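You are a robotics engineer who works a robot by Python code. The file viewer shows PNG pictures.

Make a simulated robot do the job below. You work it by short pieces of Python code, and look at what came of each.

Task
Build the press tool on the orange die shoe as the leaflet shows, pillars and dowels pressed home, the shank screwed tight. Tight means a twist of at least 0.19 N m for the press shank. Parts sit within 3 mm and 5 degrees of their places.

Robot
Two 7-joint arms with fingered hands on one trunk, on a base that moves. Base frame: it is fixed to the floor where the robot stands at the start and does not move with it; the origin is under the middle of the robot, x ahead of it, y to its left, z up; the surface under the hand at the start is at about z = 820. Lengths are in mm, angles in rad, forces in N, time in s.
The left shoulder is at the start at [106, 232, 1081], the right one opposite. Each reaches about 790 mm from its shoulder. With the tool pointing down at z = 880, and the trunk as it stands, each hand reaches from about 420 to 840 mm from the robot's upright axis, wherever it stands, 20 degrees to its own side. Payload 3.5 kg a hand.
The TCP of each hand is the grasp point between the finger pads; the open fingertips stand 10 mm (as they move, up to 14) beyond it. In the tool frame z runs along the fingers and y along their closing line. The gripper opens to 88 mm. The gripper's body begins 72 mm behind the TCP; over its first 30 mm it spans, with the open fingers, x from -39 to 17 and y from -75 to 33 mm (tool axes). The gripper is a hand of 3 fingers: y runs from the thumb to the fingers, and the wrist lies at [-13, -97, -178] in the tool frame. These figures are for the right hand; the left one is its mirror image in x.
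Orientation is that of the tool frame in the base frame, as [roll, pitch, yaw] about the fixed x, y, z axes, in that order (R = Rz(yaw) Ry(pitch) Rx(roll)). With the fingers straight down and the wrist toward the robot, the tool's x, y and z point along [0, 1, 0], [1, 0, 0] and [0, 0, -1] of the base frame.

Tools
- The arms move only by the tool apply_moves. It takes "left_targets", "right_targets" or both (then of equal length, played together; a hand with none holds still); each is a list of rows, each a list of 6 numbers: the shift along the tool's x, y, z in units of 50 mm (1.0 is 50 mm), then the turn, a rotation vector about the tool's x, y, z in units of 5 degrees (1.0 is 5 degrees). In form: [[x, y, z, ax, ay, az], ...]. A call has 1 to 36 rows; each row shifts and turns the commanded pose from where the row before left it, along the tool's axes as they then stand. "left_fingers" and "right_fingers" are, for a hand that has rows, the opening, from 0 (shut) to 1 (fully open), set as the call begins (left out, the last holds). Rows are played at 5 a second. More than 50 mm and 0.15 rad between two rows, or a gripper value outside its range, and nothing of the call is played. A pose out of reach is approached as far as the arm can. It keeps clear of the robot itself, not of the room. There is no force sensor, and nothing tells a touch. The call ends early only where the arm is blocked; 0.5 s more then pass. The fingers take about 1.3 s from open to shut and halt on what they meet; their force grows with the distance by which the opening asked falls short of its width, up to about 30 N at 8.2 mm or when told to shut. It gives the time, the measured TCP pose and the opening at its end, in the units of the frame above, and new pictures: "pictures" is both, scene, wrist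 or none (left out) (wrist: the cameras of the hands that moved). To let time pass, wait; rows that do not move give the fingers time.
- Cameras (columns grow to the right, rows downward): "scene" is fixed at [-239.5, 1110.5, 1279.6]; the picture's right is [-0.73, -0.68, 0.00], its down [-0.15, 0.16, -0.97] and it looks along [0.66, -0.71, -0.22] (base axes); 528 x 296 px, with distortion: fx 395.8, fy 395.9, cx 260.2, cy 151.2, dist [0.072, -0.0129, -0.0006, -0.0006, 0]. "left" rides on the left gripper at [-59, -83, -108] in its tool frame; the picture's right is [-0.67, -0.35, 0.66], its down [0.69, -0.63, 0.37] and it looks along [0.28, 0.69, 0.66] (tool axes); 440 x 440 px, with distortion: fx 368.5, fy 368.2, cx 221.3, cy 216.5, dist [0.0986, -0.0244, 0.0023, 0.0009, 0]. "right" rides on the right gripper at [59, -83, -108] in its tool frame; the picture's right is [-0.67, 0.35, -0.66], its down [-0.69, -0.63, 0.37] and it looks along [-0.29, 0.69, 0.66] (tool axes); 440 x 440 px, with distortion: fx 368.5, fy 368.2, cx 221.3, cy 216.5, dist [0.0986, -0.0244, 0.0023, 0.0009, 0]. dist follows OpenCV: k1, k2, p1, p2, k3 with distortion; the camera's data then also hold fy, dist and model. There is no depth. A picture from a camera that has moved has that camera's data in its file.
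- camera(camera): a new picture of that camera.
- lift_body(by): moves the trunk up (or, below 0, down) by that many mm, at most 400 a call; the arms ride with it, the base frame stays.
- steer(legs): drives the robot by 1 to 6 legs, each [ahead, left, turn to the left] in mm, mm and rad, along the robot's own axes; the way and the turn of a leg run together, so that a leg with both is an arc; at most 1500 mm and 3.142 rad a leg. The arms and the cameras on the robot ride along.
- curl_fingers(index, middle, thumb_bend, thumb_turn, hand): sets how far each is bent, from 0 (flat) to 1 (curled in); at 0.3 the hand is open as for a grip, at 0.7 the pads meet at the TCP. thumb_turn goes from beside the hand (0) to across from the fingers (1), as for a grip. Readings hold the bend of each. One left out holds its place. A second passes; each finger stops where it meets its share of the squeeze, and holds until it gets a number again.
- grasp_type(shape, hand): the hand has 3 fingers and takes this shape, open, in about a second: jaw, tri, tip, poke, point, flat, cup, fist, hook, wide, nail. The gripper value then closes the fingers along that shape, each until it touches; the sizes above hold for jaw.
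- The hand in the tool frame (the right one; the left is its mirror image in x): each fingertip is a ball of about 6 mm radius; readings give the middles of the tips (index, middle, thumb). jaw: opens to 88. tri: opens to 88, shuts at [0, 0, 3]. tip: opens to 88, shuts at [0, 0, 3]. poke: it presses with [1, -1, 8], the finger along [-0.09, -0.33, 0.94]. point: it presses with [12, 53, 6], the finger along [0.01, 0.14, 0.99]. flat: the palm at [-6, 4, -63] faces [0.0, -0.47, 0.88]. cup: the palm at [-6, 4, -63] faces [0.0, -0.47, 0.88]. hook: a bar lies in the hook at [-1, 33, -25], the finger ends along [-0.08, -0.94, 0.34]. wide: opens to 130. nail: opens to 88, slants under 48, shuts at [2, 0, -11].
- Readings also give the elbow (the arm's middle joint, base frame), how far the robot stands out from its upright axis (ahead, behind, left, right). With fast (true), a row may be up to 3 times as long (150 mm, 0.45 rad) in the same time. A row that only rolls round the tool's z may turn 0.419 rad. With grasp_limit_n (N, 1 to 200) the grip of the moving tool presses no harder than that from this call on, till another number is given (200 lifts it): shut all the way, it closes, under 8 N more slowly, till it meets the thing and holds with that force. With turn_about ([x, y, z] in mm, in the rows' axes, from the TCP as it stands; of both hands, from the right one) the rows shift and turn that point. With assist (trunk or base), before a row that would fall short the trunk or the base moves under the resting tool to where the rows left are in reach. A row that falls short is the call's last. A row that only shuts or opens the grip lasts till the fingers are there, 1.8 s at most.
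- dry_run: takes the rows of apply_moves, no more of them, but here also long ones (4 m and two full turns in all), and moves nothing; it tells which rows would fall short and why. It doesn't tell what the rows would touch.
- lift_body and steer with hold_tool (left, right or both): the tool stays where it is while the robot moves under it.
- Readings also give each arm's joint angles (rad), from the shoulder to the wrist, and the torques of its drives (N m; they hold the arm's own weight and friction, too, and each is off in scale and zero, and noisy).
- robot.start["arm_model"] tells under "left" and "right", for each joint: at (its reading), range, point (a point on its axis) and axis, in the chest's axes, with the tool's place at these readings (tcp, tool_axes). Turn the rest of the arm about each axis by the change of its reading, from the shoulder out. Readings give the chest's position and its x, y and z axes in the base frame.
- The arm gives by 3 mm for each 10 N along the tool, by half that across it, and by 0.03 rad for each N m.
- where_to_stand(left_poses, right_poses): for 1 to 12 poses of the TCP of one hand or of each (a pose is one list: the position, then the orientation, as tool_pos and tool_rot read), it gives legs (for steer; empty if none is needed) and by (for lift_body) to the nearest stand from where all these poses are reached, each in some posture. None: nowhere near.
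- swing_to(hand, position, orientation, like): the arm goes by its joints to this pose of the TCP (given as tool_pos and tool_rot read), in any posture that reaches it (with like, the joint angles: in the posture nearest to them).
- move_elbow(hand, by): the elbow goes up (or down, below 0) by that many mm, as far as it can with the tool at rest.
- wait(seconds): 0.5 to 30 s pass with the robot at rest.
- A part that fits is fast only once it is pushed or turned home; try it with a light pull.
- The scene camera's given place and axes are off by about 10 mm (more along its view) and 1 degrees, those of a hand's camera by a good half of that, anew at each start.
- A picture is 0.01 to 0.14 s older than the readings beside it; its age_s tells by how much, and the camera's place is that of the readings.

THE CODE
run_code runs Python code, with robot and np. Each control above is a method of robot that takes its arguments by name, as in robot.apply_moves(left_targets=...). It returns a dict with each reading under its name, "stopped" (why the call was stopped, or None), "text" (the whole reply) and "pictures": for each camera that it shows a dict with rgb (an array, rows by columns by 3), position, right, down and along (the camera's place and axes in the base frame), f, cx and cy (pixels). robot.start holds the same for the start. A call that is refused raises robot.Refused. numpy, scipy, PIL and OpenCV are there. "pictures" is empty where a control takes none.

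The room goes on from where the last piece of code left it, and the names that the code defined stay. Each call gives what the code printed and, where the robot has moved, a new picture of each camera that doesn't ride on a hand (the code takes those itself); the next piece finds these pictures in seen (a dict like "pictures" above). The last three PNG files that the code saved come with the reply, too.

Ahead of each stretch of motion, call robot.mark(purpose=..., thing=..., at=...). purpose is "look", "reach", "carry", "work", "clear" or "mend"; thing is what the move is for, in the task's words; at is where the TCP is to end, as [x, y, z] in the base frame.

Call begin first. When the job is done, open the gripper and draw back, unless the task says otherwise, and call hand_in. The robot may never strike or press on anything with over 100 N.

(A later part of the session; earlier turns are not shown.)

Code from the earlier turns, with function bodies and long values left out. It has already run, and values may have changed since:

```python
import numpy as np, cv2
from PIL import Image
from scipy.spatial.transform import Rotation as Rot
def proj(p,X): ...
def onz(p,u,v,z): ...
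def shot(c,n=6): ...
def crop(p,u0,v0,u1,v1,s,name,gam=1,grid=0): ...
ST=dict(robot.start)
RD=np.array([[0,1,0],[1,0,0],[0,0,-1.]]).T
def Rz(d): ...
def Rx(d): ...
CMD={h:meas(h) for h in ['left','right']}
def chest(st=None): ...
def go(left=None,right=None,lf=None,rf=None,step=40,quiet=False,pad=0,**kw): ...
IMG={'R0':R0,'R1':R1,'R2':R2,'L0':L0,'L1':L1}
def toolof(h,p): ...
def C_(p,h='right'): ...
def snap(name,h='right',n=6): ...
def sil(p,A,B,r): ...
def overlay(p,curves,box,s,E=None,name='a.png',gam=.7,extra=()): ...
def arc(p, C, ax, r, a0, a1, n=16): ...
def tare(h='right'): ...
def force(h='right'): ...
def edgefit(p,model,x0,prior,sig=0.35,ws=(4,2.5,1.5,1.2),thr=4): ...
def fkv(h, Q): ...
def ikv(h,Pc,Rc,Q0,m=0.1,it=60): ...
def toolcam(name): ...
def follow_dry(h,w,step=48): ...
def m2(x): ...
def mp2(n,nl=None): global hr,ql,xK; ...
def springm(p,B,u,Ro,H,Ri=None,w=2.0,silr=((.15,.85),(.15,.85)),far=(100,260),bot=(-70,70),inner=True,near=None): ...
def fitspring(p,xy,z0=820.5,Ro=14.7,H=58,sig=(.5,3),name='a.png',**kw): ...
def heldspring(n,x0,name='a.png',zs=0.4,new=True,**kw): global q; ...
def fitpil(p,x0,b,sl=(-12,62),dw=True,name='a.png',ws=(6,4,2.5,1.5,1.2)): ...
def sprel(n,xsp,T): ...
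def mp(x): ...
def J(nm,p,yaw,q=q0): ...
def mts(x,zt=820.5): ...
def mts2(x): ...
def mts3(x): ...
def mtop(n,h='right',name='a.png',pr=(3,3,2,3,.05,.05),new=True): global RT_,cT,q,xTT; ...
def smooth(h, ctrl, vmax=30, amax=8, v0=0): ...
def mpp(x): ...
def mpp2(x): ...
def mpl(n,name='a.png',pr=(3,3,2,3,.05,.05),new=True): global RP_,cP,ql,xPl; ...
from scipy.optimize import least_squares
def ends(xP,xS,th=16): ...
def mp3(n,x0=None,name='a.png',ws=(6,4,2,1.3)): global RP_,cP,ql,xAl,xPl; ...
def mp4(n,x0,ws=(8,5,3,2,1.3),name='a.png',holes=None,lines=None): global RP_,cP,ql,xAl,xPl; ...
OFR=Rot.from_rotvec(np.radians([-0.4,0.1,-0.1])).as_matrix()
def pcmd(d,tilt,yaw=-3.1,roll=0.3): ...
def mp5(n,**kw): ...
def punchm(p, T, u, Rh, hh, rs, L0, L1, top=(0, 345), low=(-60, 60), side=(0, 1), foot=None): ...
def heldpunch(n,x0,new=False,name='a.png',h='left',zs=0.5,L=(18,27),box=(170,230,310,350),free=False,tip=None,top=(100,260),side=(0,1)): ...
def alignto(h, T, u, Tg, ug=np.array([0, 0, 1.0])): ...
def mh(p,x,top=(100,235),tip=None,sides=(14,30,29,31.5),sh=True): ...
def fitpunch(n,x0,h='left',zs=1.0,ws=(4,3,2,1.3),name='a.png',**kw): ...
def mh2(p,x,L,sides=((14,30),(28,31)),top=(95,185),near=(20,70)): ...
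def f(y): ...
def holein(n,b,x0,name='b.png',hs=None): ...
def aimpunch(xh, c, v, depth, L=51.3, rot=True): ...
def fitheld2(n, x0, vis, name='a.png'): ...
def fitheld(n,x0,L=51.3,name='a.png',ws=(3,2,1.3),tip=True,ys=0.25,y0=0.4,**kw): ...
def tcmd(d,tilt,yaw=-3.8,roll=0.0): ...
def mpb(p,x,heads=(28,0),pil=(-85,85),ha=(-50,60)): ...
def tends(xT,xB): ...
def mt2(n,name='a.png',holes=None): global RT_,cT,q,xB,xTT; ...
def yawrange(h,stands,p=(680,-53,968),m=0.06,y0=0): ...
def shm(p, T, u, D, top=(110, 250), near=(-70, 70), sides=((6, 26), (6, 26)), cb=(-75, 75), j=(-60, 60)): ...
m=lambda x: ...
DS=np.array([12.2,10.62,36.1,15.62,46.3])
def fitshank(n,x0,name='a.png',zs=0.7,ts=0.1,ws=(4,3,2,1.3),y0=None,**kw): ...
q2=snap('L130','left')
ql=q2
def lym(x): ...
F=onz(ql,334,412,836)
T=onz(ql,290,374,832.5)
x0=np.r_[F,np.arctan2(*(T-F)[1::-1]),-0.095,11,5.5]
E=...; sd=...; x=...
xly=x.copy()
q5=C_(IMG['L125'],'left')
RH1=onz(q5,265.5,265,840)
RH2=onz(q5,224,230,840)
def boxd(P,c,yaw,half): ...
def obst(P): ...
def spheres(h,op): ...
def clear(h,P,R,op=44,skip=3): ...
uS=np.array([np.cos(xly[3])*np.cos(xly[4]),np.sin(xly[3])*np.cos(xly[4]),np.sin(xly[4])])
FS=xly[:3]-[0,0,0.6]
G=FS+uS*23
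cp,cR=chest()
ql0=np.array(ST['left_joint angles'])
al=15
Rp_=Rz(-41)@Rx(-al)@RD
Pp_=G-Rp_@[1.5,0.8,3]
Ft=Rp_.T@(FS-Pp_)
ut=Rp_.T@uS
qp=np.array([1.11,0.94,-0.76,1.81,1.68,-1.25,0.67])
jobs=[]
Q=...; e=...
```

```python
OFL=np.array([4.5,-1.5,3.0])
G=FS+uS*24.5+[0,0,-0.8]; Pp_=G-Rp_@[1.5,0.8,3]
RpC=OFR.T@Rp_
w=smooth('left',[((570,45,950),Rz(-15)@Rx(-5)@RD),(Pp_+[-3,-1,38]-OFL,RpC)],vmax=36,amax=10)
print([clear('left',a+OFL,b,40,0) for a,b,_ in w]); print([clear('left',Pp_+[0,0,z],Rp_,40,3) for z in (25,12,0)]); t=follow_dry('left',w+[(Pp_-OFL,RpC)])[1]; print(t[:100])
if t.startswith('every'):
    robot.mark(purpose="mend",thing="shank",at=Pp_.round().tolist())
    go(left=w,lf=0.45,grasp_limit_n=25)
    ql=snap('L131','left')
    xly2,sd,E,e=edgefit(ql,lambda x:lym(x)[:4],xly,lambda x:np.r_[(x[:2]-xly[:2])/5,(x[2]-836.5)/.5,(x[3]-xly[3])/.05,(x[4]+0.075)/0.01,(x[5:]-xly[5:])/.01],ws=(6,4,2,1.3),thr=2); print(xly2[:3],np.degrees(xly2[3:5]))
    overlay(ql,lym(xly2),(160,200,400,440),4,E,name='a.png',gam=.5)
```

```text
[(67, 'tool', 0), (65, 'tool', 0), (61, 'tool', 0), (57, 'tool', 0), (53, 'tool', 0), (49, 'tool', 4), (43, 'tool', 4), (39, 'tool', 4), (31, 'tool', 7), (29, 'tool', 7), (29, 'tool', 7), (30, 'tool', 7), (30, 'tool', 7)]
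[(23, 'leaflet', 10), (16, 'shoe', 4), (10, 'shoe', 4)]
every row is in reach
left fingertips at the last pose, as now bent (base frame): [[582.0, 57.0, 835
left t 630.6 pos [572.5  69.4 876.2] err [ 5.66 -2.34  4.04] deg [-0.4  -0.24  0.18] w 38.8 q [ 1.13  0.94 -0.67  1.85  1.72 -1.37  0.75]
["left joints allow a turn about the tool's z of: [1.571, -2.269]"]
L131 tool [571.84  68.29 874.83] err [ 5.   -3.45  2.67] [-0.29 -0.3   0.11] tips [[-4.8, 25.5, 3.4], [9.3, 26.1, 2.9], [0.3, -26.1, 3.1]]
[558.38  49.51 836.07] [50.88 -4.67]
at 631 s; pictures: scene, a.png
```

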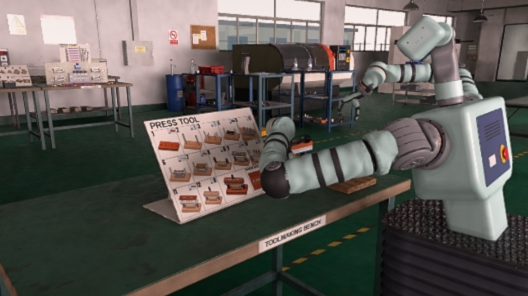

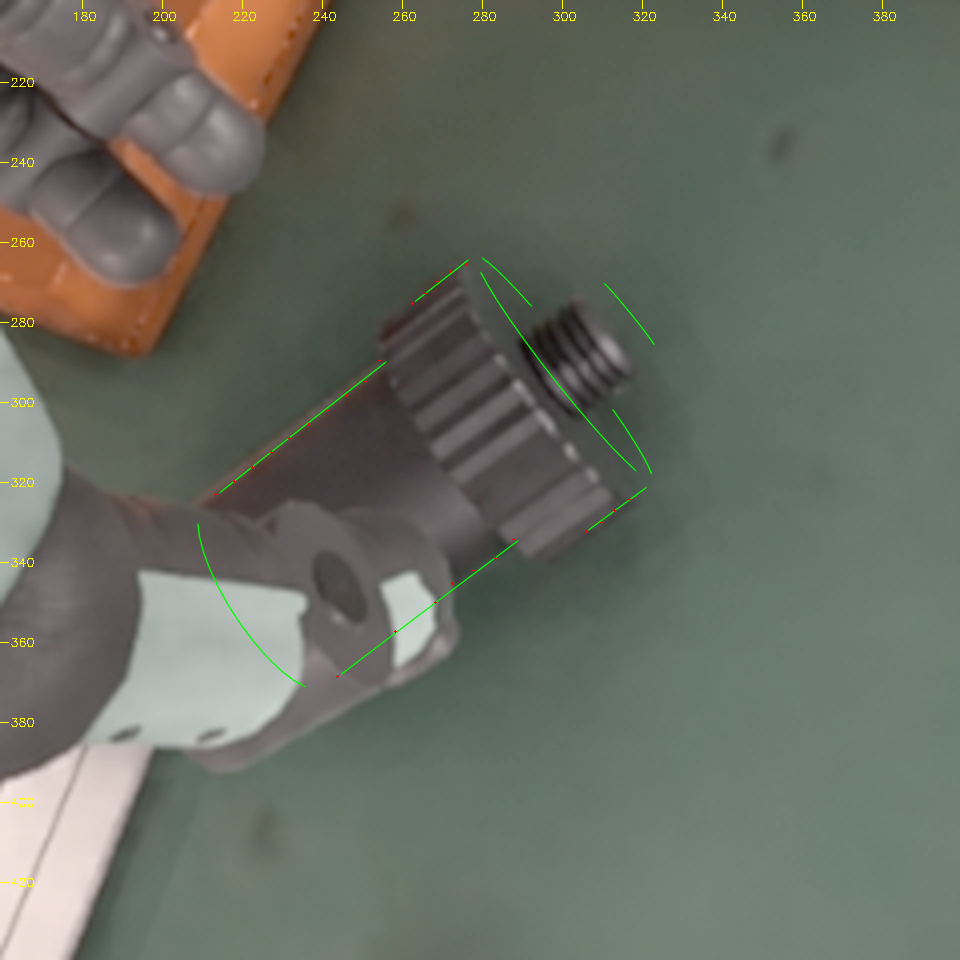

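```python
def lym2(x):
    u=np.array([np.cos(x[3])*np.cos(x[4]),np.sin(x[3])*np.cos(x[4]),np.sin(x[4])]); F=np.array(x[:3]); T=F+u*DS[4]; out=[]
    for o,rg in zip(sil(ql,F,T,DS[0]),((4,30),(4,30))): 
        pts=T+o-np.linspace(*rg,10)[:,None]*u
        out.append(pts if proj(ql,pts)[:,1].mean()<330 else T+o-np.linspace(27,33,5)[:,None]*u)
    for o in sil(ql,F,T,DS[3]): out.append(F+o+np.linspace(1,9,5)[:,None]*u)
    out.append(arc(ql,F+u*10.2,u,DS[3]-0.3,-65,65,14))
    out.append(arc(ql,F-u*x[5],u,x[6],130,230,10))
    for o in sil(ql,F,T,x[6]+.4): out.append(F+o-np.linspace(2,6,5)[:,None]*u)
    return out
x0=xly2.copy(); x0[:3]+=2*uS; x0[5:]=[8,5]
xly2,sd,E,e=edgefit(ql,lym2,x0,lambda x:np.r_[(x[2]-836.3)/.5,(x[4]+0.08)/0.01,(x[5:]-x0[5:])/2],ws=(4,3,2,1.3),thr=2); print(xly2[:3],np.degrees(xly2[3:5]),xly2[5:],e)
overlay(ql,lym2(xly2),(200,250,340,380),7,E,name='a.png',gam=.5)
```

```text
[560.07  51.84 835.53] [49.96 -5.05] [7.32 4.8 ] 0.31050341192015707
at 631 s; pictures: a.png
```

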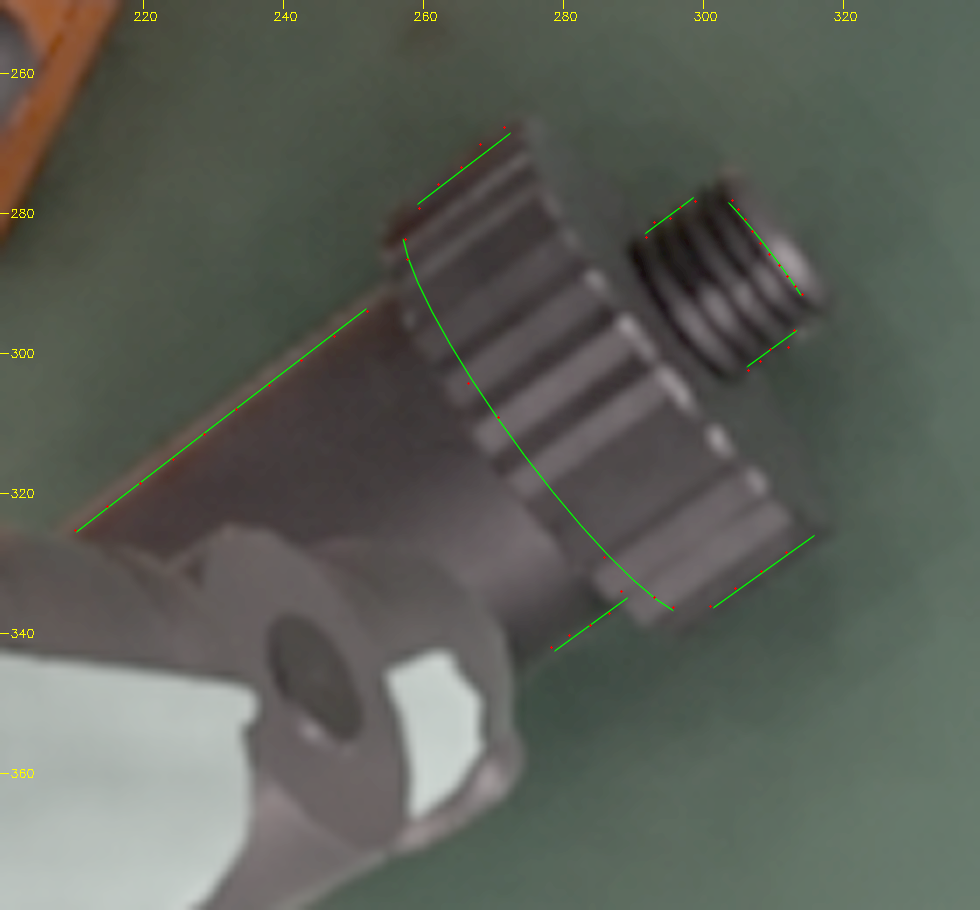

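```python
uS=np.array([np.cos(xly2[3])*np.cos(xly2[4]),np.sin(xly2[3])*np.cos(xly2[4]),np.sin(xly2[4])]); FS=xly2[:3].copy()
G=FS+uS*25.5+[0,0,-0.3]; P_,R_t=toolof('left',IMG['L131']); P,R=CMD['left']
Rn=Rz(1.0)@R; Pn=P+(G-Rz(1.0)@R_t@[1.5,1.5,3]-P_)+[0,0,-0.7]; tare('left')
go(left=[(Pn+[0,0,20],Rn,20),(Pn+[0,0,6],None,14),(Pn,None,6)]); F=force('left')
ql=snap('L132','left'); overlay(ql,lym2(xly2),(150,200,340,380),5,None,name='b.png',gam=.5)
P_,R_t=toolof('left',IMG['L132']); print('grip point in tool',R_t.T@(G-P_))
if np.abs(F).max()<4:
    go(left=[(CMD['left'][0],None)],lf=0.0,grasp_limit_n=28,pad=3); print(ST['left_fingertips'],ST['left_bend'])
    ql=snap('L133','left'); overlay(ql,lym2(xly2),(150,200,340,380),5,None,name='a.png',gam=.5)
```

```text
left t 631.7 pos [574.6  72.6 836. ] err [ 4.79 -2.57  3.11] deg [-0.5  -0.01  0.01] w 38.8 q [ 1.04  0.9  -0.67  1.82  1.64 -1.32  0.69]
["left joints allow a turn about the tool's z of: [1.745, -2.443]"]
force on thing ~ [-0.9  0.4  0.4] dtau [-0.12  0.13 -0.01  0.02  0.16 -0.01 -0.04]
L132 tool [574.57  73.21 834.69] err [ 4.75 -1.96  1.8 ] [-0.48  0.01 -0.03] tips [[-4.8, 25.5, 3.4], [9.3, 26.1, 2.9], [0.3, -26.1, 3.1]]
grip point in tool [0.16 2.65 1.72]
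left t 633.4 pos [574.8  72.5 835.7] err [ 4.99 -2.67  2.81] deg [-0.5  -0.01  0.01] w 16.7 q [ 1.04  0.9  -0.67  1.82  1.64 -1.32  0.69]
["left joints allow a turn about the tool's z of: [1.745, -2.443]"]
[[-11.2, 13.4, 3.2], [7.1, 17.6, 4.2], [0.9, -15.1, 2.2]] [0.63, 0.6, 0.61, 1.0]
L133 tool [574.83  73.16 834.45] err [ 5.02 -2.01  1.56] [-0.48  0.03 -0.01] tips [[-11.2, 13.4, 3.2], [7.1, 17.6, 4.2], [0.9, -15.1, 2.2]]
at 633 s; pictures: scene, b.png, a.png
```

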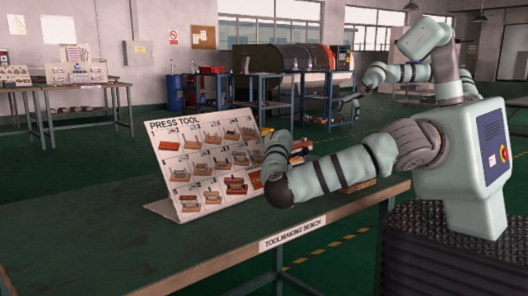

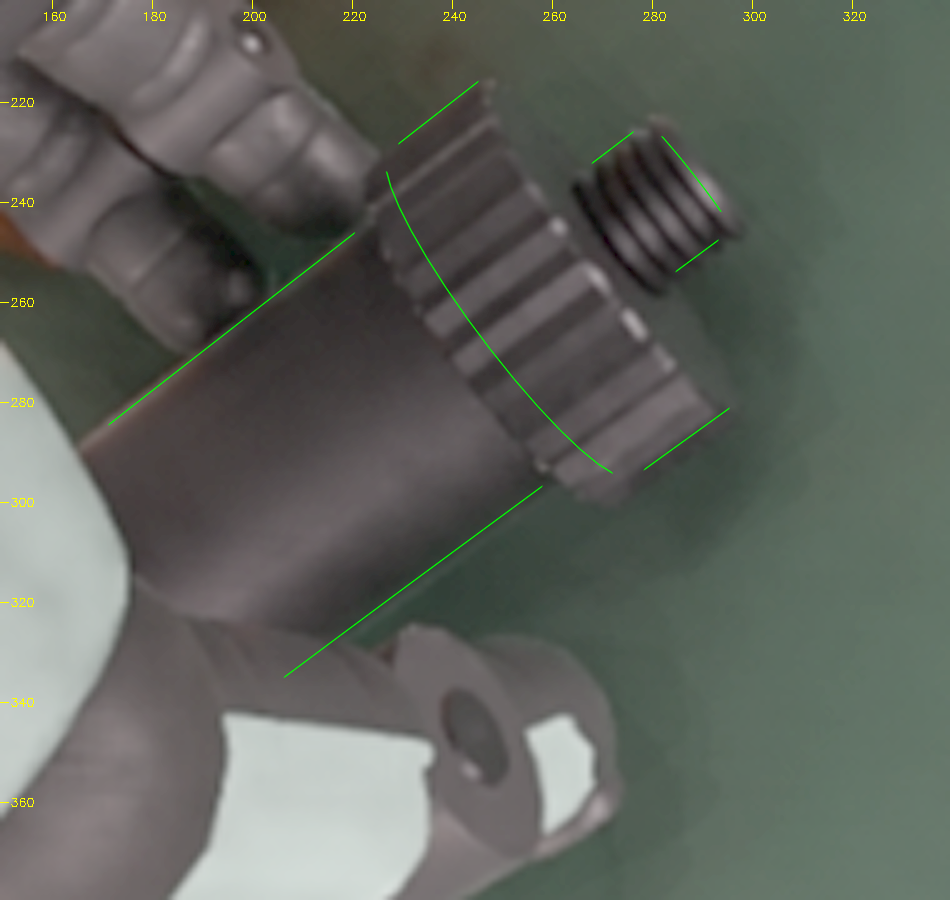

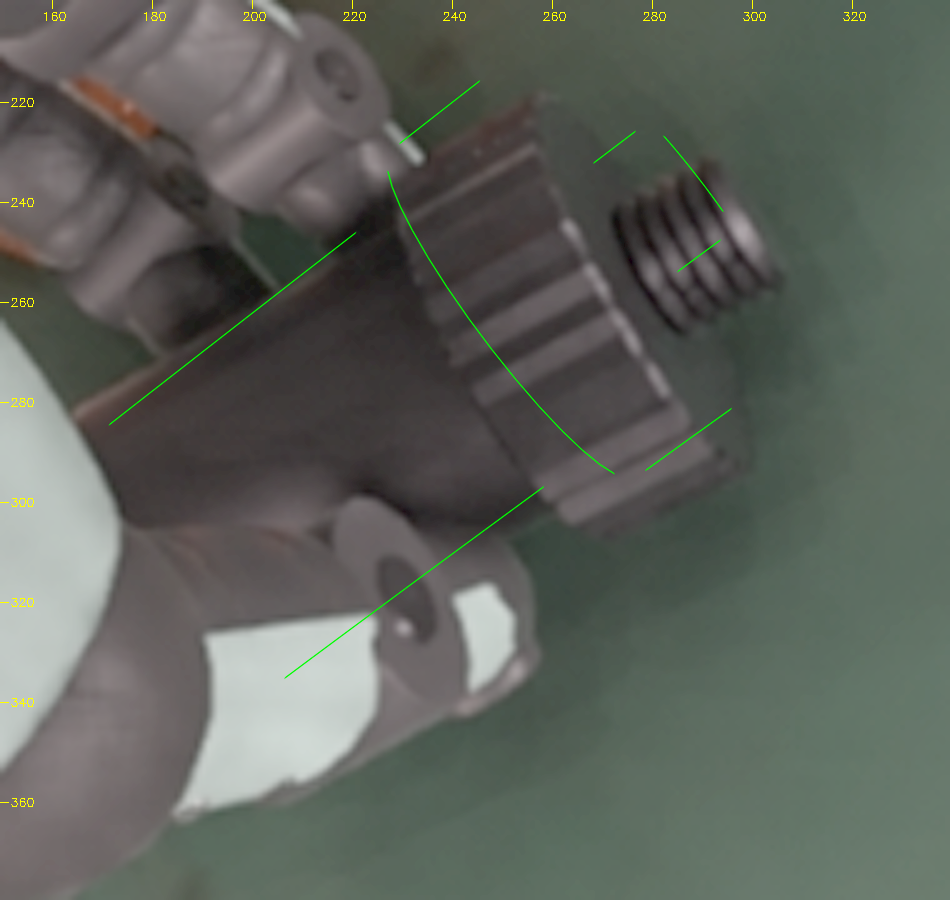

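```python
P,R=CMD['left']
go(left=[(P+[-2,-2,14],None,7)]); print(ST['left_fingertips'],ST['left_bend'])
def lyt(p,x):
    u=np.array([np.cos(x[3])*np.cos(x[4]),np.sin(x[3])*np.cos(x[4]),np.sin(x[4])]); F=np.array(x[:3]); T=F+u*47; out=[]
    for o in sil(p,F,T,DS[0]):
        pts=F+o+np.linspace(16,42,10)[:,None]*u
        if proj(p,pts)[:,1].mean()<295: out.append(pts)
    for o in sil(p,F,T,DS[3]): out.append(F+o+np.linspace(1,9,5)[:,None]*u)
    out.append(arc(p,F+u*11.8,u,DS[3]-0.3,-60,60,14)); out.append(arc(p,F,u,DS[3]-0.5,-60,60,14))
    out.append(arc(p,F-u*9.3,u,4.5,130,230,10))
    for o in sil(p,F,T,5.3): out.append(F+o-np.linspace(2,7,5)[:,None]*u)
    return out
def fitly(n,x0,ws=(6,4,2.5,1.5),name='a.png'):
    if n not in IMG: snap(n,'left')
    p=toolcam(n); x0=np.array(x0,float)
    x,sd,E,e=edgefit(p,lambda x:lyt(p,x),x0,lambda x:(x-x0)/np.array([3,3,2,.1,.1]),ws=ws,thr=2); print('foot',x[:3],'az,el',np.degrees(x[3:]),sd[:3].round(2),round(e,2))
    overlay(p,lyt(p,x),(150,200,340,380),5,E,name=name,gam=.5); return x
P_,R_t=toolof('left',IMG['L133']); u=R_t.T@Rz(-11)@uS; F=R_t.T@(G-P_)+[0,-2,0]-u*25.5
xg=fitly('L133',np.r_[F,np.arctan2(u[1],u[0]),np.arcsin(u[2])],name='b.png')
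xg=fitly('L134',xg)
```

```text
left t 634.6 pos [573.   72.7 849. ] err [ 5.19 -0.47  2.11] deg [-0.5  -0.01  0.01] w 16.5 q [ 1.07  0.92 -0.67  1.84  1.66 -1.34  0.72]
["left joints allow a turn about the tool's z of: [1.745, -2.269]"]
[[-1.3, 15.9, 3.8], [9.0, 12.6, 1.8], [-6.3, -14.5, 1.8]] [0.61, 0.65, 0.61, 0.98]
foot [-22.78  -0.2    7.81] az,el [  5.29 -17.4 ] [0.09 0.18 0.26] 0.29
L134 tool [571.2   72.03 849.58] err [ 3.39 -1.14  2.69] [-0.39 -0.02 -0.08] tips [[-1.3, 15.9, 3.8], [9.0, 12.6, 1.8], [-6.3, -14.5, 1.8]]
foot [-23.69  -3.     3.52] az,el [  1.03 -17.46] [0.14 0.3  0.4 ] 0.45
at 635 s; pictures: scene, b.png, a.png
```

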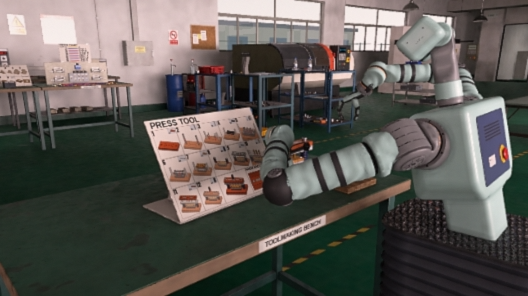

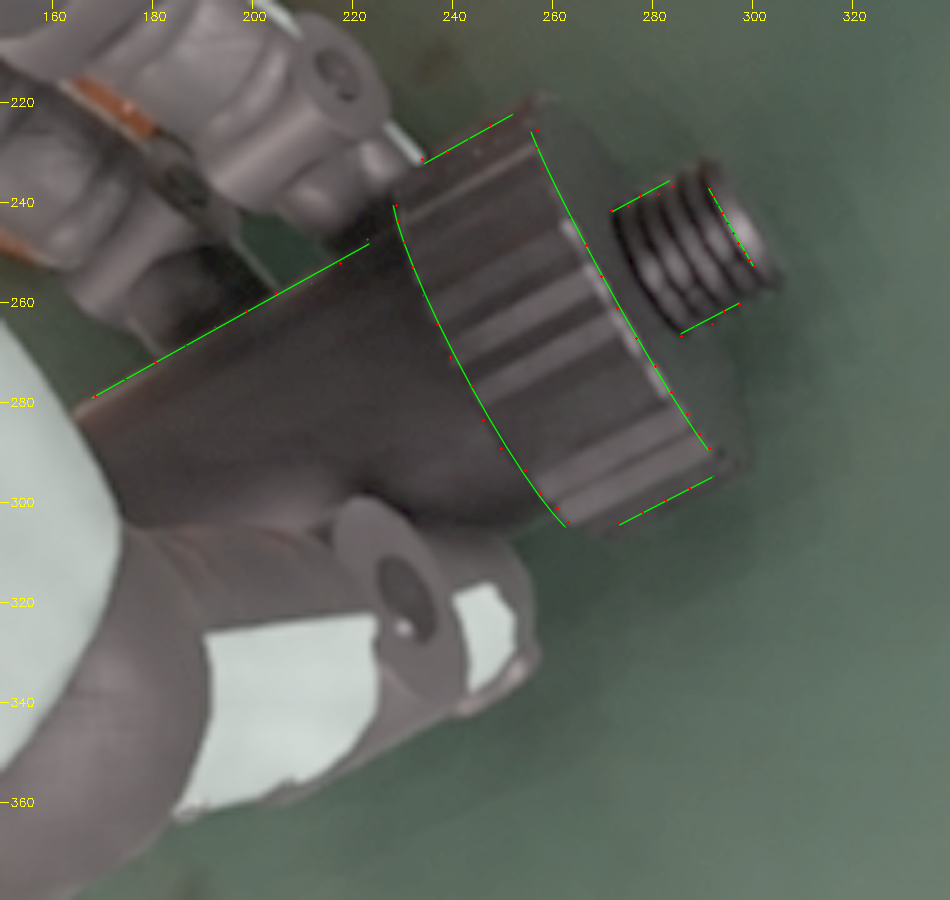

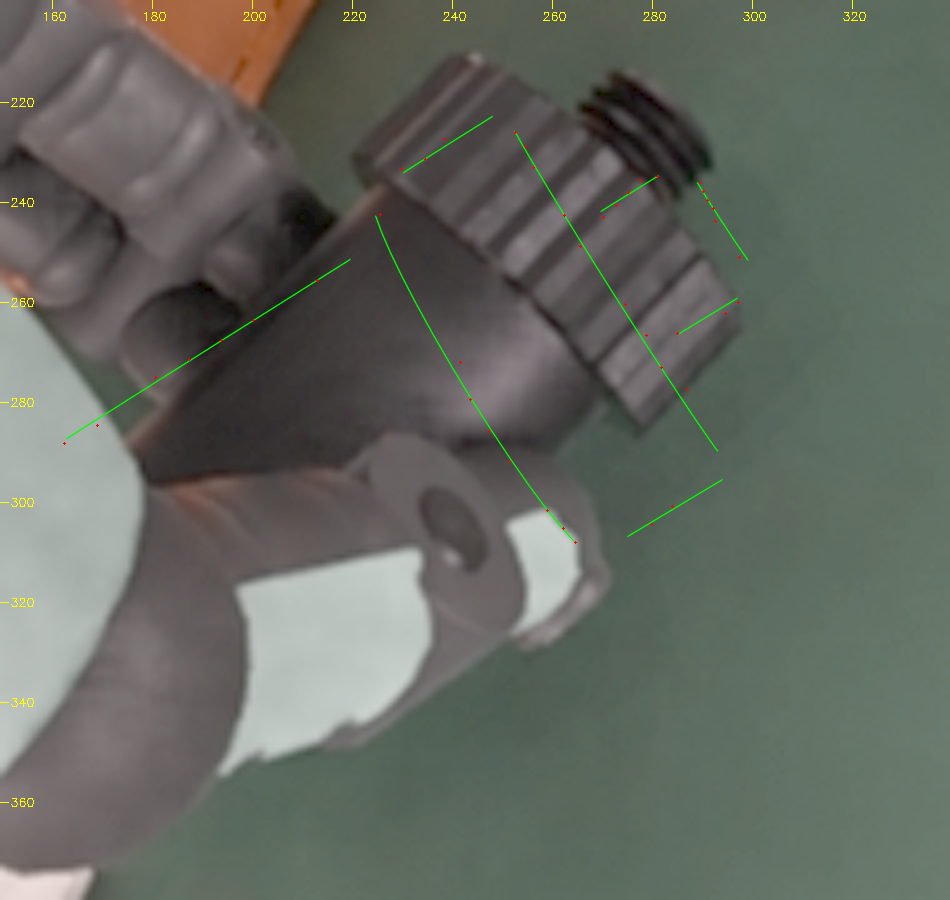

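```python
p=toolcam('L134')
def f(y):
    u=np.array([np.cos(y[3])*np.cos(y[4]),np.sin(y[3])*np.cos(y[4]),np.sin(y[4])]); F=y[:3]; g=np.array([-1.2,-0.1,2.3]); d=g-F; d=d-u*(d@u)
    return np.r_[(proj(p,np.array([F+u*11.8,F,F-u*9.3]))-[[248.5,258.5],[271,238],[285,222.5]]).ravel(),d/1.0]
s=least_squares(f,[-23,8,8,-0.35,-0.3]); print(s.x,np.degrees(s.x[3:]),s.fun)
xg=fitly('L134',s.x,ws=(5,3,2,1.5),name='b.png')
xg2=fitly('L135',xg,ws=(5,3,2,1.5)); print(ST['t'])
```

```text
[-24.87   8.9    9.32  -0.32  -0.31] [-18.32 -17.74] [ 1.31  0.54 -1.19  0.22  0.3  -0.35 -0.05 -1.15  0.97]
foot [-26.17   6.97   5.73] az,el [-16.58 -15.44] [0.08 0.21 0.26] 0.3
L135 tool [571.2   72.03 849.58] err [ 3.39 -1.14  2.69] [-0.39 -0.02 -0.08] tips [[-1.3, 15.9, 3.8], [9.0, 12.6, 1.8], [-6.3, -14.5, 1.8]]
foot [-26.21   6.85   5.62] az,el [-16.54 -15.52] [0.08 0.2  0.25] 0.28
634.6
at 635 s; pictures: b.png, a.png
```

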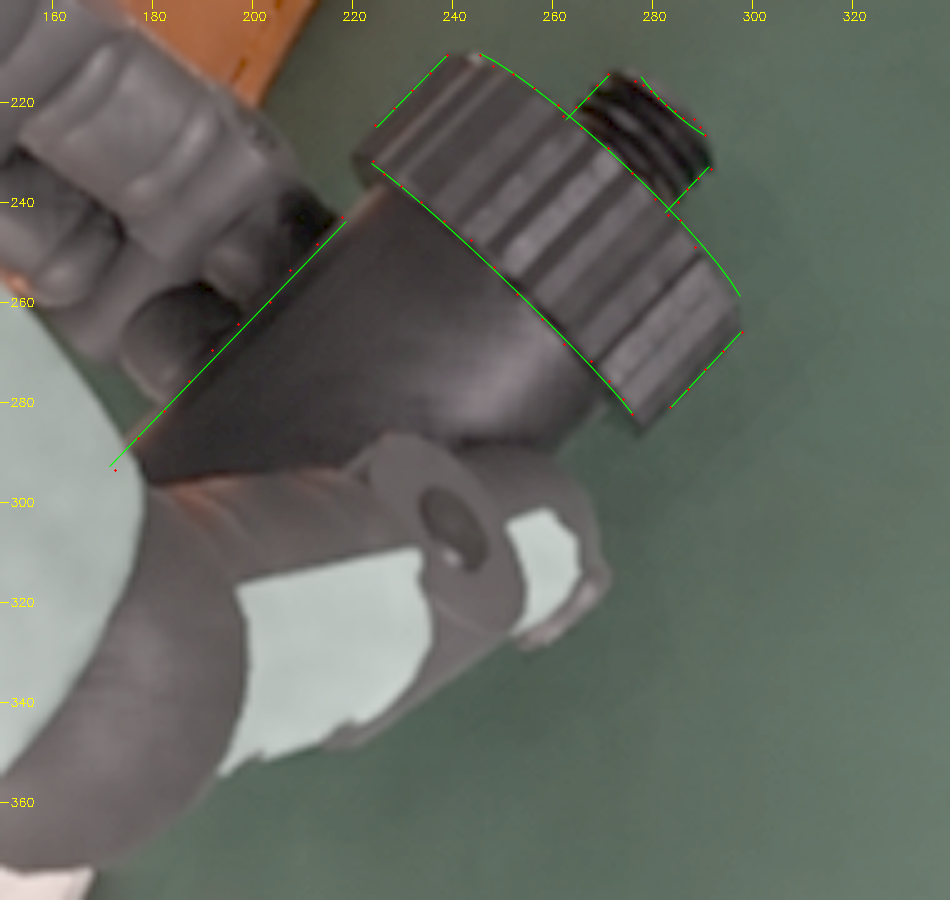

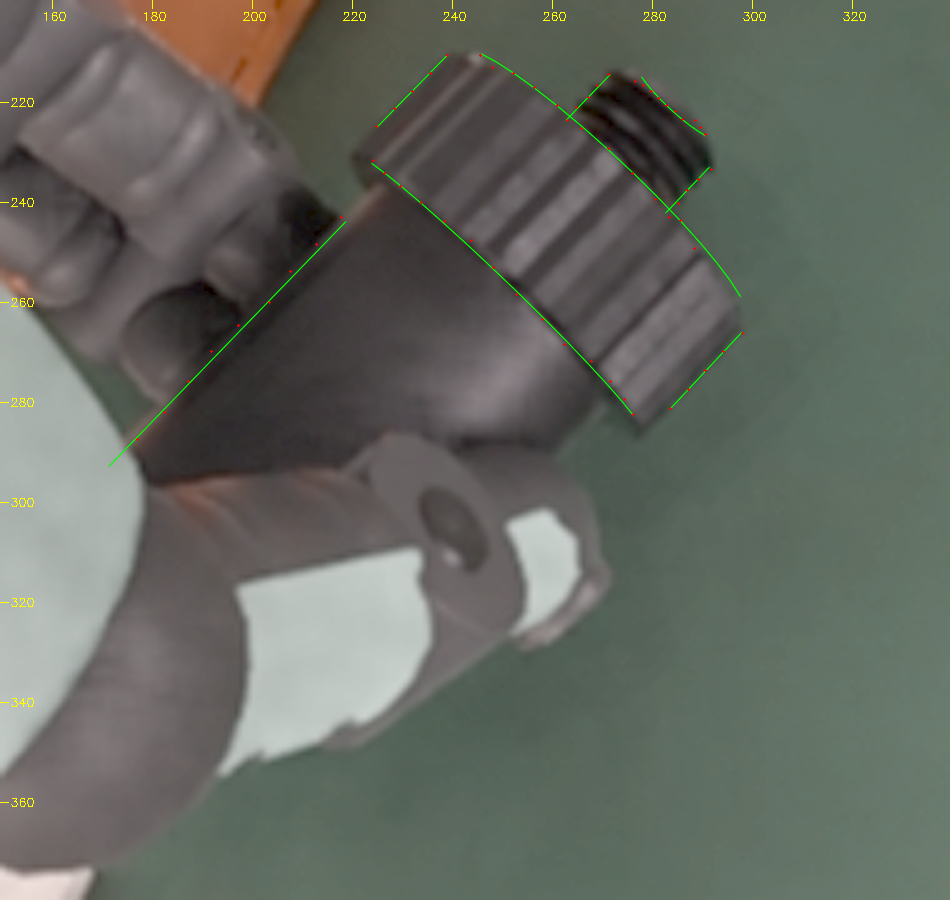

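```python
def ang2u(x): return np.array([np.cos(x[3])*np.cos(x[4]),np.sin(x[3])*np.cos(x[4]),np.sin(x[4])])
xg=(xg2+s.x)/2; ut=ang2u(xg); Ft=xg[:3]
qn=np.array(ST['left_joint angles']); Rnow=OFR@CMD['left'][1]
def rotto(a,b):
    ax=np.cross(a,b); n=np.linalg.norm(ax); return Rot.from_rotvec(ax/n*np.arctan2(n,a@b)).as_matrix()
def placepose(R,ut,Ft,H,gap):
    u=R@ut; g=np.arccos(u[2]); ld=np.r_[u[:2],0]/np.linalg.norm(u[:2])
    return H+ld*2.0+[0,0,15.6*np.sin(g)+gap]-R@Ft
jobs=[]
for yaw in range(-75,1,15):
    for gam in (20,24):
        for side in (-10,0,10):
            R=Rz(yaw)@Rx(55)@RD; la=np.radians(yaw-90+side*3); ug=np.array([np.cos(la)*np.sin(np.radians(gam)),np.sin(la)*np.sin(np.radians(gam)),np.cos(np.radians(gam))])
            R=rotto(R@ut,ug)@R; jobs.append((yaw,gam,side,placepose(R,ut,Ft,RH1,0),R))
Q,e=ikv('left',np.array([cR.T@(j[3]-cp) for j in jobs]),np.array([cR.T@j[4] for j in jobs]),np.array([qn]*len(jobs)),0.1,it=100)
for j,a,b in zip(jobs,Q,e):
    if b<1: print(j[:3],j[3].round(0),clear('left',j[3],j[4],30),'cam',(j[3]+j[4]@[-59,-88,-115]).round(0),'turn',round(np.degrees(Rot.from_matrix(j[4]@Rnow.T).magnitude())),a.round(2))
```

```text
(-75, 20, -10) [ 496. -152.  872.] (-24, 'table', 15) cam [ 352. -117.  822.] turn 107 [ 1.53  0.08 -1.61  1.78  0.58 -2.34  1.02]
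(-75, 20, 0) [ 496. -158.  872.] (-17, 'table', 15) cam [ 351. -116.  829.] turn 113 [ 1.61  0.03 -1.65  1.73  0.74 -2.38  0.96]
(-75, 20, 10) [ 499. -163.  872.] (4, 'table', 15) cam [ 352. -116.  850.] turn 116 [ 1.7   0.02 -1.64  1.71  0.92 -2.32  0.84]
(-75, 24, -10) [ 494. -151.  872.] (-34, 'table', 15) cam [ 353. -120.  812.] turn 109 [ 1.51  0.06 -1.63  1.75  0.52 -2.38  1.06]
(-75, 24, 0) [ 494. -158.  872.] (-26, 'table', 15) cam [ 353. -117.  820.] turn 116 [ 1.6   0.01 -1.68  1.69  0.72 -2.43  0.99]
(-75, 24, 10) [ 498. -164.  872.] (-1, 'table', 15) cam [ 351. -116.  845.] turn 120 [ 1.71 -0.   -1.67  1.68  0.93 -2.36  0.84]
(-60, 20, -10) [ 496. -154.  872.] (-24, 'table', 15) cam [ 347. -158.  822.] turn 104 [ 1.61 -0.09 -1.61  1.53  1.07 -2.74  1.44]
(-60, 20, 0) [ 497. -160.  872.] (-17, 'table', 15) cam [ 347. -158.  829.] turn 110 [ 1.73 -0.13 -1.68  1.47  1.25 -2.68  1.35]
(-60, 20, 10) [ 501. -164.  872.] (4, 'table', 15) cam [ 347. -157.  850.] turn 111 [ 1.77 -0.13 -1.63  1.44  1.27 -2.55  1.11]
(-60, 24, -10) [ 494. -154.  872.] (-34, 'table', 15) cam [ 349. -161.  812.] turn 107 [ 1.52 -0.11 -1.58  1.5   0.9  -2.75  1.37]
(-60, 24, 0) [ 496. -161.  872.] (-26, 'table', 15) cam [ 348. -159.  820.] turn 114 [ 1.62 -0.15 -1.64  1.43  1.1  -2.75  1.28]
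(-60, 24, 10) [ 501. -166.  872.] (-1, 'table', 15) cam [ 347. -158.  845.] turn 115 [ 1.77 -0.16 -1.66  1.41  1.29 -2.58  1.1 ]
(-45, 20, -10) [ 496. -157.  872.] (-24, 'table', 15) cam [ 354. -199.  822.] turn 104 [ 1.96 -0.29 -1.83  1.21  1.76 -2.75  1.82]
(-45, 20, 0) [ 499. -162.  872.] (-17, 'table', 15) cam [ 353. -199.  829.] turn 108 [ 1.87 -0.3  -1.75  1.14  1.65 -2.76  1.56]
(-45, 20, 10) [ 504. -165.  872.] (4, 'table', 15) cam [ 353. -198.  850.] turn 108 [ 1.76 -0.29 -1.58  1.11  1.49 -2.72  1.25]
at 635 s; pictures: none, as the robot has not moved
```

```python
jobs=[]
for yaw in range(-75,1,15):
    for gam in (20,):
        for side in (-10,0,10):
            R=Rz(yaw)@Rx(55)@RD; la=np.radians(yaw+90+side*4); ug=np.array([np.cos(la)*np.sin(np.radians(gam)),np.sin(la)*np.sin(np.radians(gam)),np.cos(np.radians(gam))])
            R=rotto(R@ut,ug)@R; jobs.append((yaw,gam,side,placepose(R,ut,Ft,RH1,0),R))
Q,e=ikv('left',np.array([cR.T@(j[3]-cp) for j in jobs]),np.array([cR.T@j[4] for j in jobs]),np.array([qn]*len(jobs)),0.1,it=100)
for i,(j,a,b) in enumerate(zip(jobs,Q,e)):
    if b<1: print(i,j[:3],j[3].round(0),clear('left',j[3],j[4],30),'cam',(j[3]+j[4]@[-59,-88,-115]).round(0),'turn',round(np.degrees(Rot.from_matrix(j[4]@Rnow.T).magnitude())),a.round(2))
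```

```text
0 (-75, 20, -10) [ 518. -159.  871.] (14, 'rack', 3) cam [ 383. -105.  929.] turn 93 [ 1.69  0.21 -1.31  1.73  1.19 -1.87  0.46]
1 (-75, 20, 0) [ 518. -152.  871.] (20, 'rack', 3) cam [381. -94. 919.] turn 83 [ 1.59  0.29 -1.27  1.85  1.03 -1.78  0.57]
2 (-75, 20, 10) [ 514. -145.  871.] (25, 'rack', 3) cam [368. -93. 891.] turn 80 [ 1.5   0.3  -1.3   1.95  0.77 -1.83  0.77]
3 (-60, 20, -10) [ 519. -156.  871.] (13, 'rack', 3) cam [ 374. -139.  929.] turn 85 [ 1.76  0.11 -1.35  1.59  1.35 -2.05  0.76]
4 (-60, 20, 0) [ 517. -149.  871.] (20, 'rack', 3) cam [ 370. -128.  919.] turn 76 [ 1.68  0.19 -1.32  1.73  1.19 -2.02  0.92]
5 (-60, 20, 10) [ 511. -144.  871.] (25, 'rack', 3) cam [ 357. -131.  891.] turn 75 [ 1.59  0.18 -1.35  1.82  0.99 -2.17  1.14]
6 (-45, 20, -10) [ 519. -153.  871.] (13, 'rack', 3) cam [ 375. -174.  929.] turn 79 [ 1.83  0.02 -1.38  1.4   1.53 -2.21  1.01]
7 (-45, 20, 0) [ 515. -146.  871.] (20, 'rack', 3) cam [ 367. -165.  919.] turn 71 [ 1.75  0.09 -1.35  1.58  1.39 -2.23  1.24]
8 (-45, 20, 10) [ 508. -143.  871.] (25, 'rack', 3) cam [ 356. -171.  891.] turn 72 [ 1.66  0.06 -1.37  1.64  1.28 -2.48  1.51]
9 (-30, 20, -10) [ 518. -150.  871.] (13, 'rack', 3) cam [ 384. -207.  929.] turn 74 [ 1.89 -0.08 -1.4   1.18  1.72 -2.33  1.23]
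10 (-30, 20, 0) [ 513. -144.  871.] (20, 'rack', 3) cam [ 375. -201.  919.] turn 68 [ 1.83 -0.   -1.38  1.38  1.63 -2.4   1.52]
11 (-30, 20, 10) [ 505. -143.  871.] (25, 'rack', 3) cam [ 365. -209.  891.] turn 72 [ 1.77 -0.05 -1.41  1.42  1.65 -2.71  1.89]
12 (-15, 20, -10) [ 516. -148.  871.] (13, 'rack', 3) cam [ 402. -237.  929.] turn 72 [ 1.94 -0.18 -1.43  0.92  1.89 -2.42  1.39]
13 (-15, 20, 0) [ 510. -143.  871.] (20, 'rack', 3) cam [ 391. -233.  919.] turn 68 [ 1.91 -0.1  -1.43  1.15  1.87 -2.5   1.74]
14 (-15, 20, 10) [ 502. -144.  871.] (25, 'rack', 3) cam [ 384. -244.  891.] turn 75 [ 1.92 -0.17 -1.51  1.14  1.97 -2.75  2.11]
16 (0, 20, 0) [ 507. -143.  871.] (20, 'rack', 3) cam [ 415. -260.  919.] turn 71 [ 1.98 -0.21 -1.49  0.87  2.09 -2.57  1.88]
at 635 s; pictures: none, as the robot has not moved
```

```python
from scipy.spatial.transform import Slerp
_,_,_,Pq,Rq=jobs[4]; OFL=np.array([4.5,-1.8,3.0]); RqC=OFR.T@Rq
sl=Slerp([0,1],Rot.from_matrix([CMD['left'][1],RqC]))
w=smooth('left',[((545,35,885),sl(0.15).as_matrix()),((522,-65,903),sl(0.6).as_matrix()),(Pq+[0,0,22]-OFL,RqC)],vmax=30,amax=7)
print([clear('left',a+OFL,b,30,0)[:2] for a,b,_ in w]); t=follow_dry('left',w+[(Pq-OFL,RqC)])[1]; print(t[:200])
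if t.startswith('every'):
    robot.mark(purpose="mend",thing="shank",at=Pq.round().tolist())
    go(left=w); print(ST['left_fingertips']); tare('left')
    xg=fitly('L136',xg); Image.fromarray(IMG['L136']['rgb']).resize((880,880),Image.BICUBIC).save('b.png')
```

```text
[(24, 'table'), (35, 'table'), (50, 'table'), (54, 'rack'), (49, 'rack'), (49, 'rack'), (51, 'rack'), (53, 'rack'), (53, 'rack'), (53, 'rack'), (52, 'rack'), (49, 'rack'), (46, 'rack'), (43, 'rack'), (40, 'rack'), (37, 'rack'), (36, 'rack')]
every row is in reach
left fingertips at the last pose, as now bent (base frame): [[525.0, -161.0, 865.0], [530.0, -159.0, 874.0], [510.0, -136.0, 869.0]]
left t 638.5 pos [ 518.2 -149.7  892.3] err [ 5.52 -2.78  2.06] deg [-0.36  0.07  0.31] w 0.0 q [ 1.75  0.21 -1.32  1.75  1.27 -2.03  0.96]
["left joints allow a turn about the tool's z of: [1.571, -1.571]"]
[[-4.8, -1.3, 2.2], [9.3, 3.5, 3.1], [2.0, 3.2, 0.6]]
L136 tool [ 518.37 -147.81  892.68] err [ 5.7  -0.88  2.44] [-0.22  0.11  0.4 ] tips [[-4.8, -1.3, 2.2], [9.3, 3.5, 3.1], [2.0, 3.2, 0.6]]
foot [-24.44   7.84   8.96] az,el [-20.2  -16.95] [0.16 0.43 0.55] 0.42
at 639 s; pictures: scene, a.png, b.png
```

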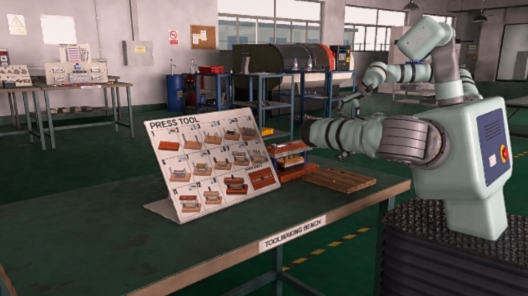

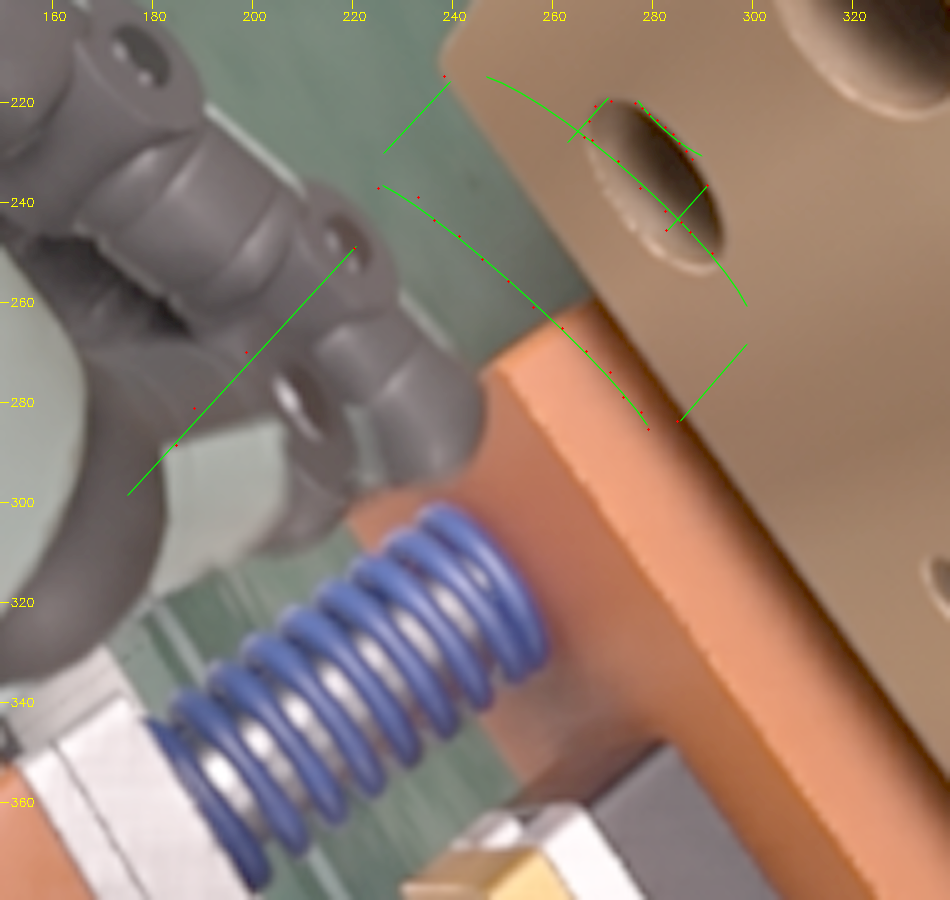

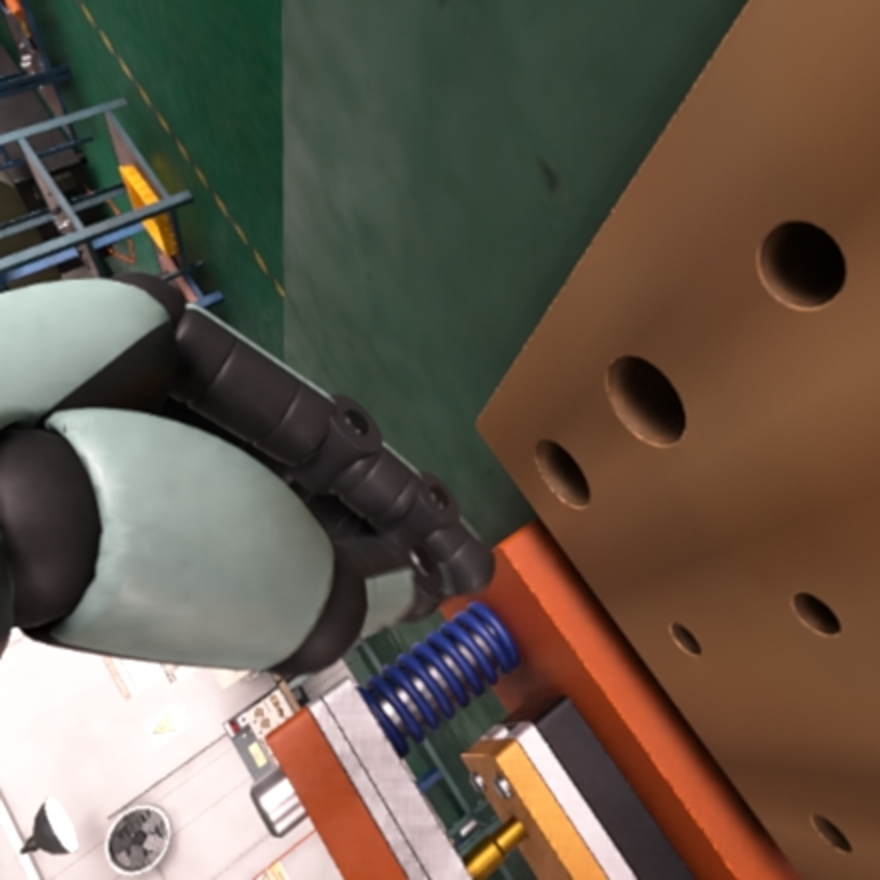

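```python
sc=shot('scene'); crop(sc,100,120,420,280,3.3,'a.png',gam=.7,grid=20); crop(sc,240,140,380,220,7,'b.png',gam=.7,grid=20)
q=snap('R236'); Image.fromarray(IMG['R236']['rgb']).resize((880,880),Image.BICUBIC).save('c.png'); print(ST['t'])
```

```text
R236 tool [ 589.74 -320.73 1015.04] err [ 4.74 -0.73  0.04] [-0.2   0.13  0.11] tips [[4.8, 28.3, 3.0], [-9.1, 28.5, 3.3], [-0.6, -29.4, 1.7]]
638.5
at 640 s; pictures: a.png, b.png, c.png
```

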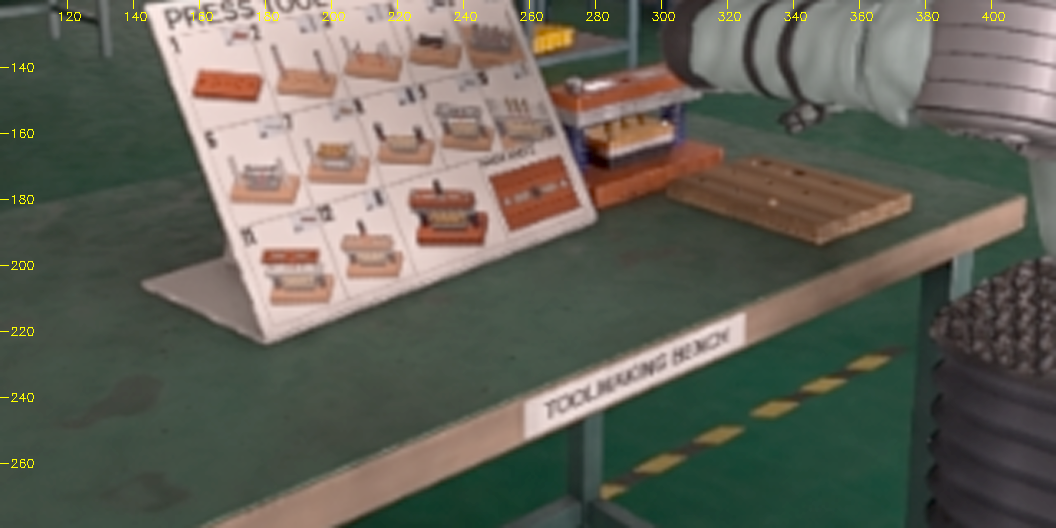

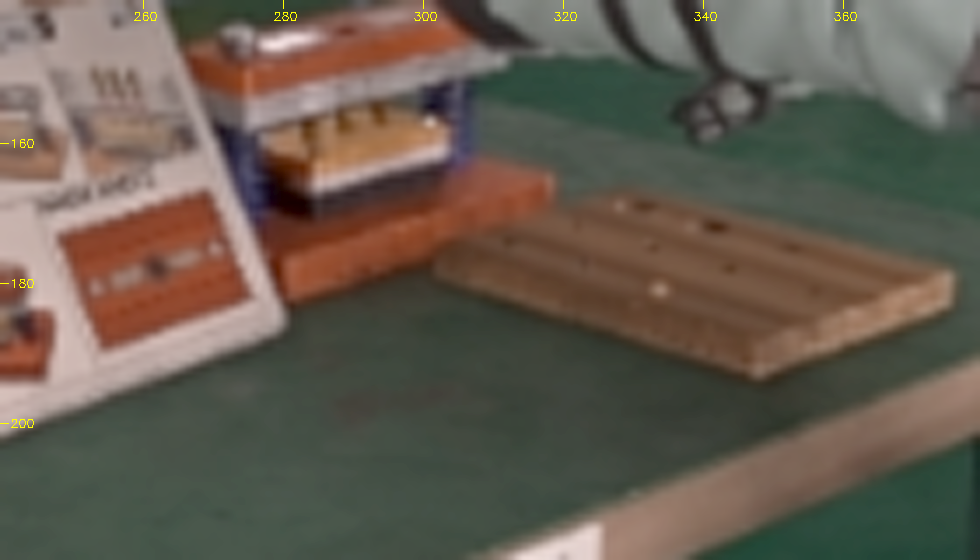

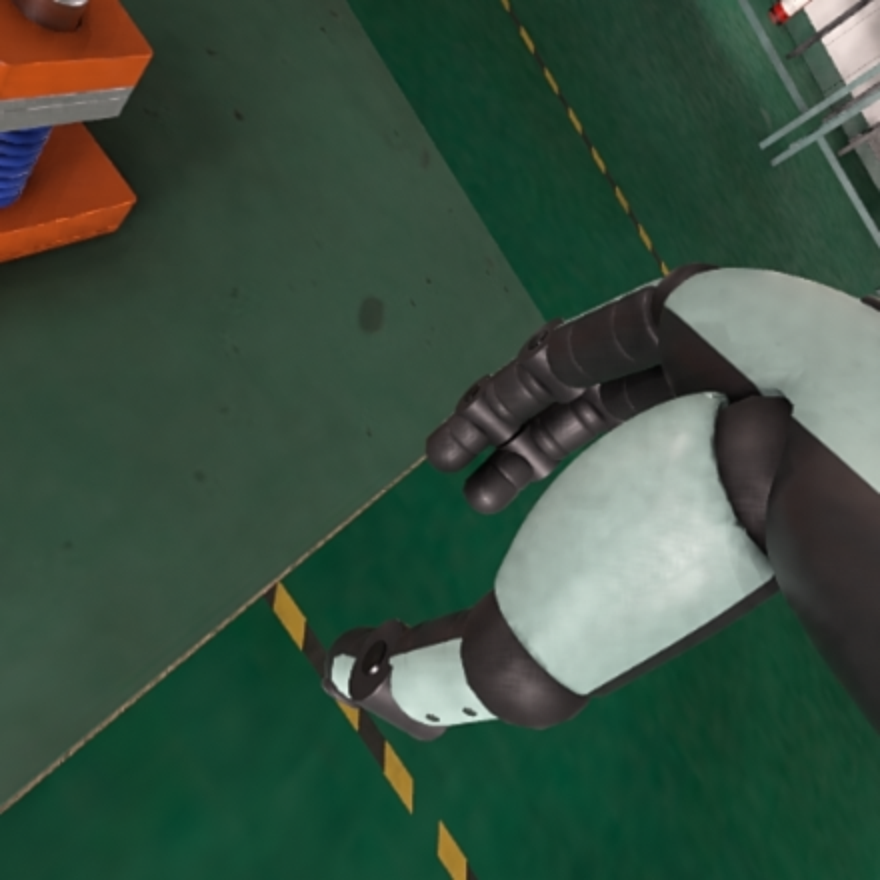

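```python
A=np.mean([shot('scene')['rgb'].astype(float) for i in range(2)],0)
S0=robot.start['pictures']['scene']['rgb'].astype(float); S1=seen['scene']['rgb'].astype(float) if 'scene' in seen else S0
def dif(a,b):
    g=a.mean()/b.mean(); d=np.abs(cv2.GaussianBlur(a,(3,3),0)-cv2.GaussianBlur(b*g,(3,3),0)).mean(2); return np.clip(d*10,0,255).astype(np.uint8)
Image.fromarray(dif(A,S0)).resize((1584,888)).save('a.png'); Image.fromarray(dif(A,S1)).resize((1584,888)).save('b.png')
Image.fromarray((255*(A/255)**0.6).astype(np.uint8)).resize((1584,888),Image.BICUBIC).save('c.png')
```

```text
at 640 s; pictures: a.png, b.png, c.png
```

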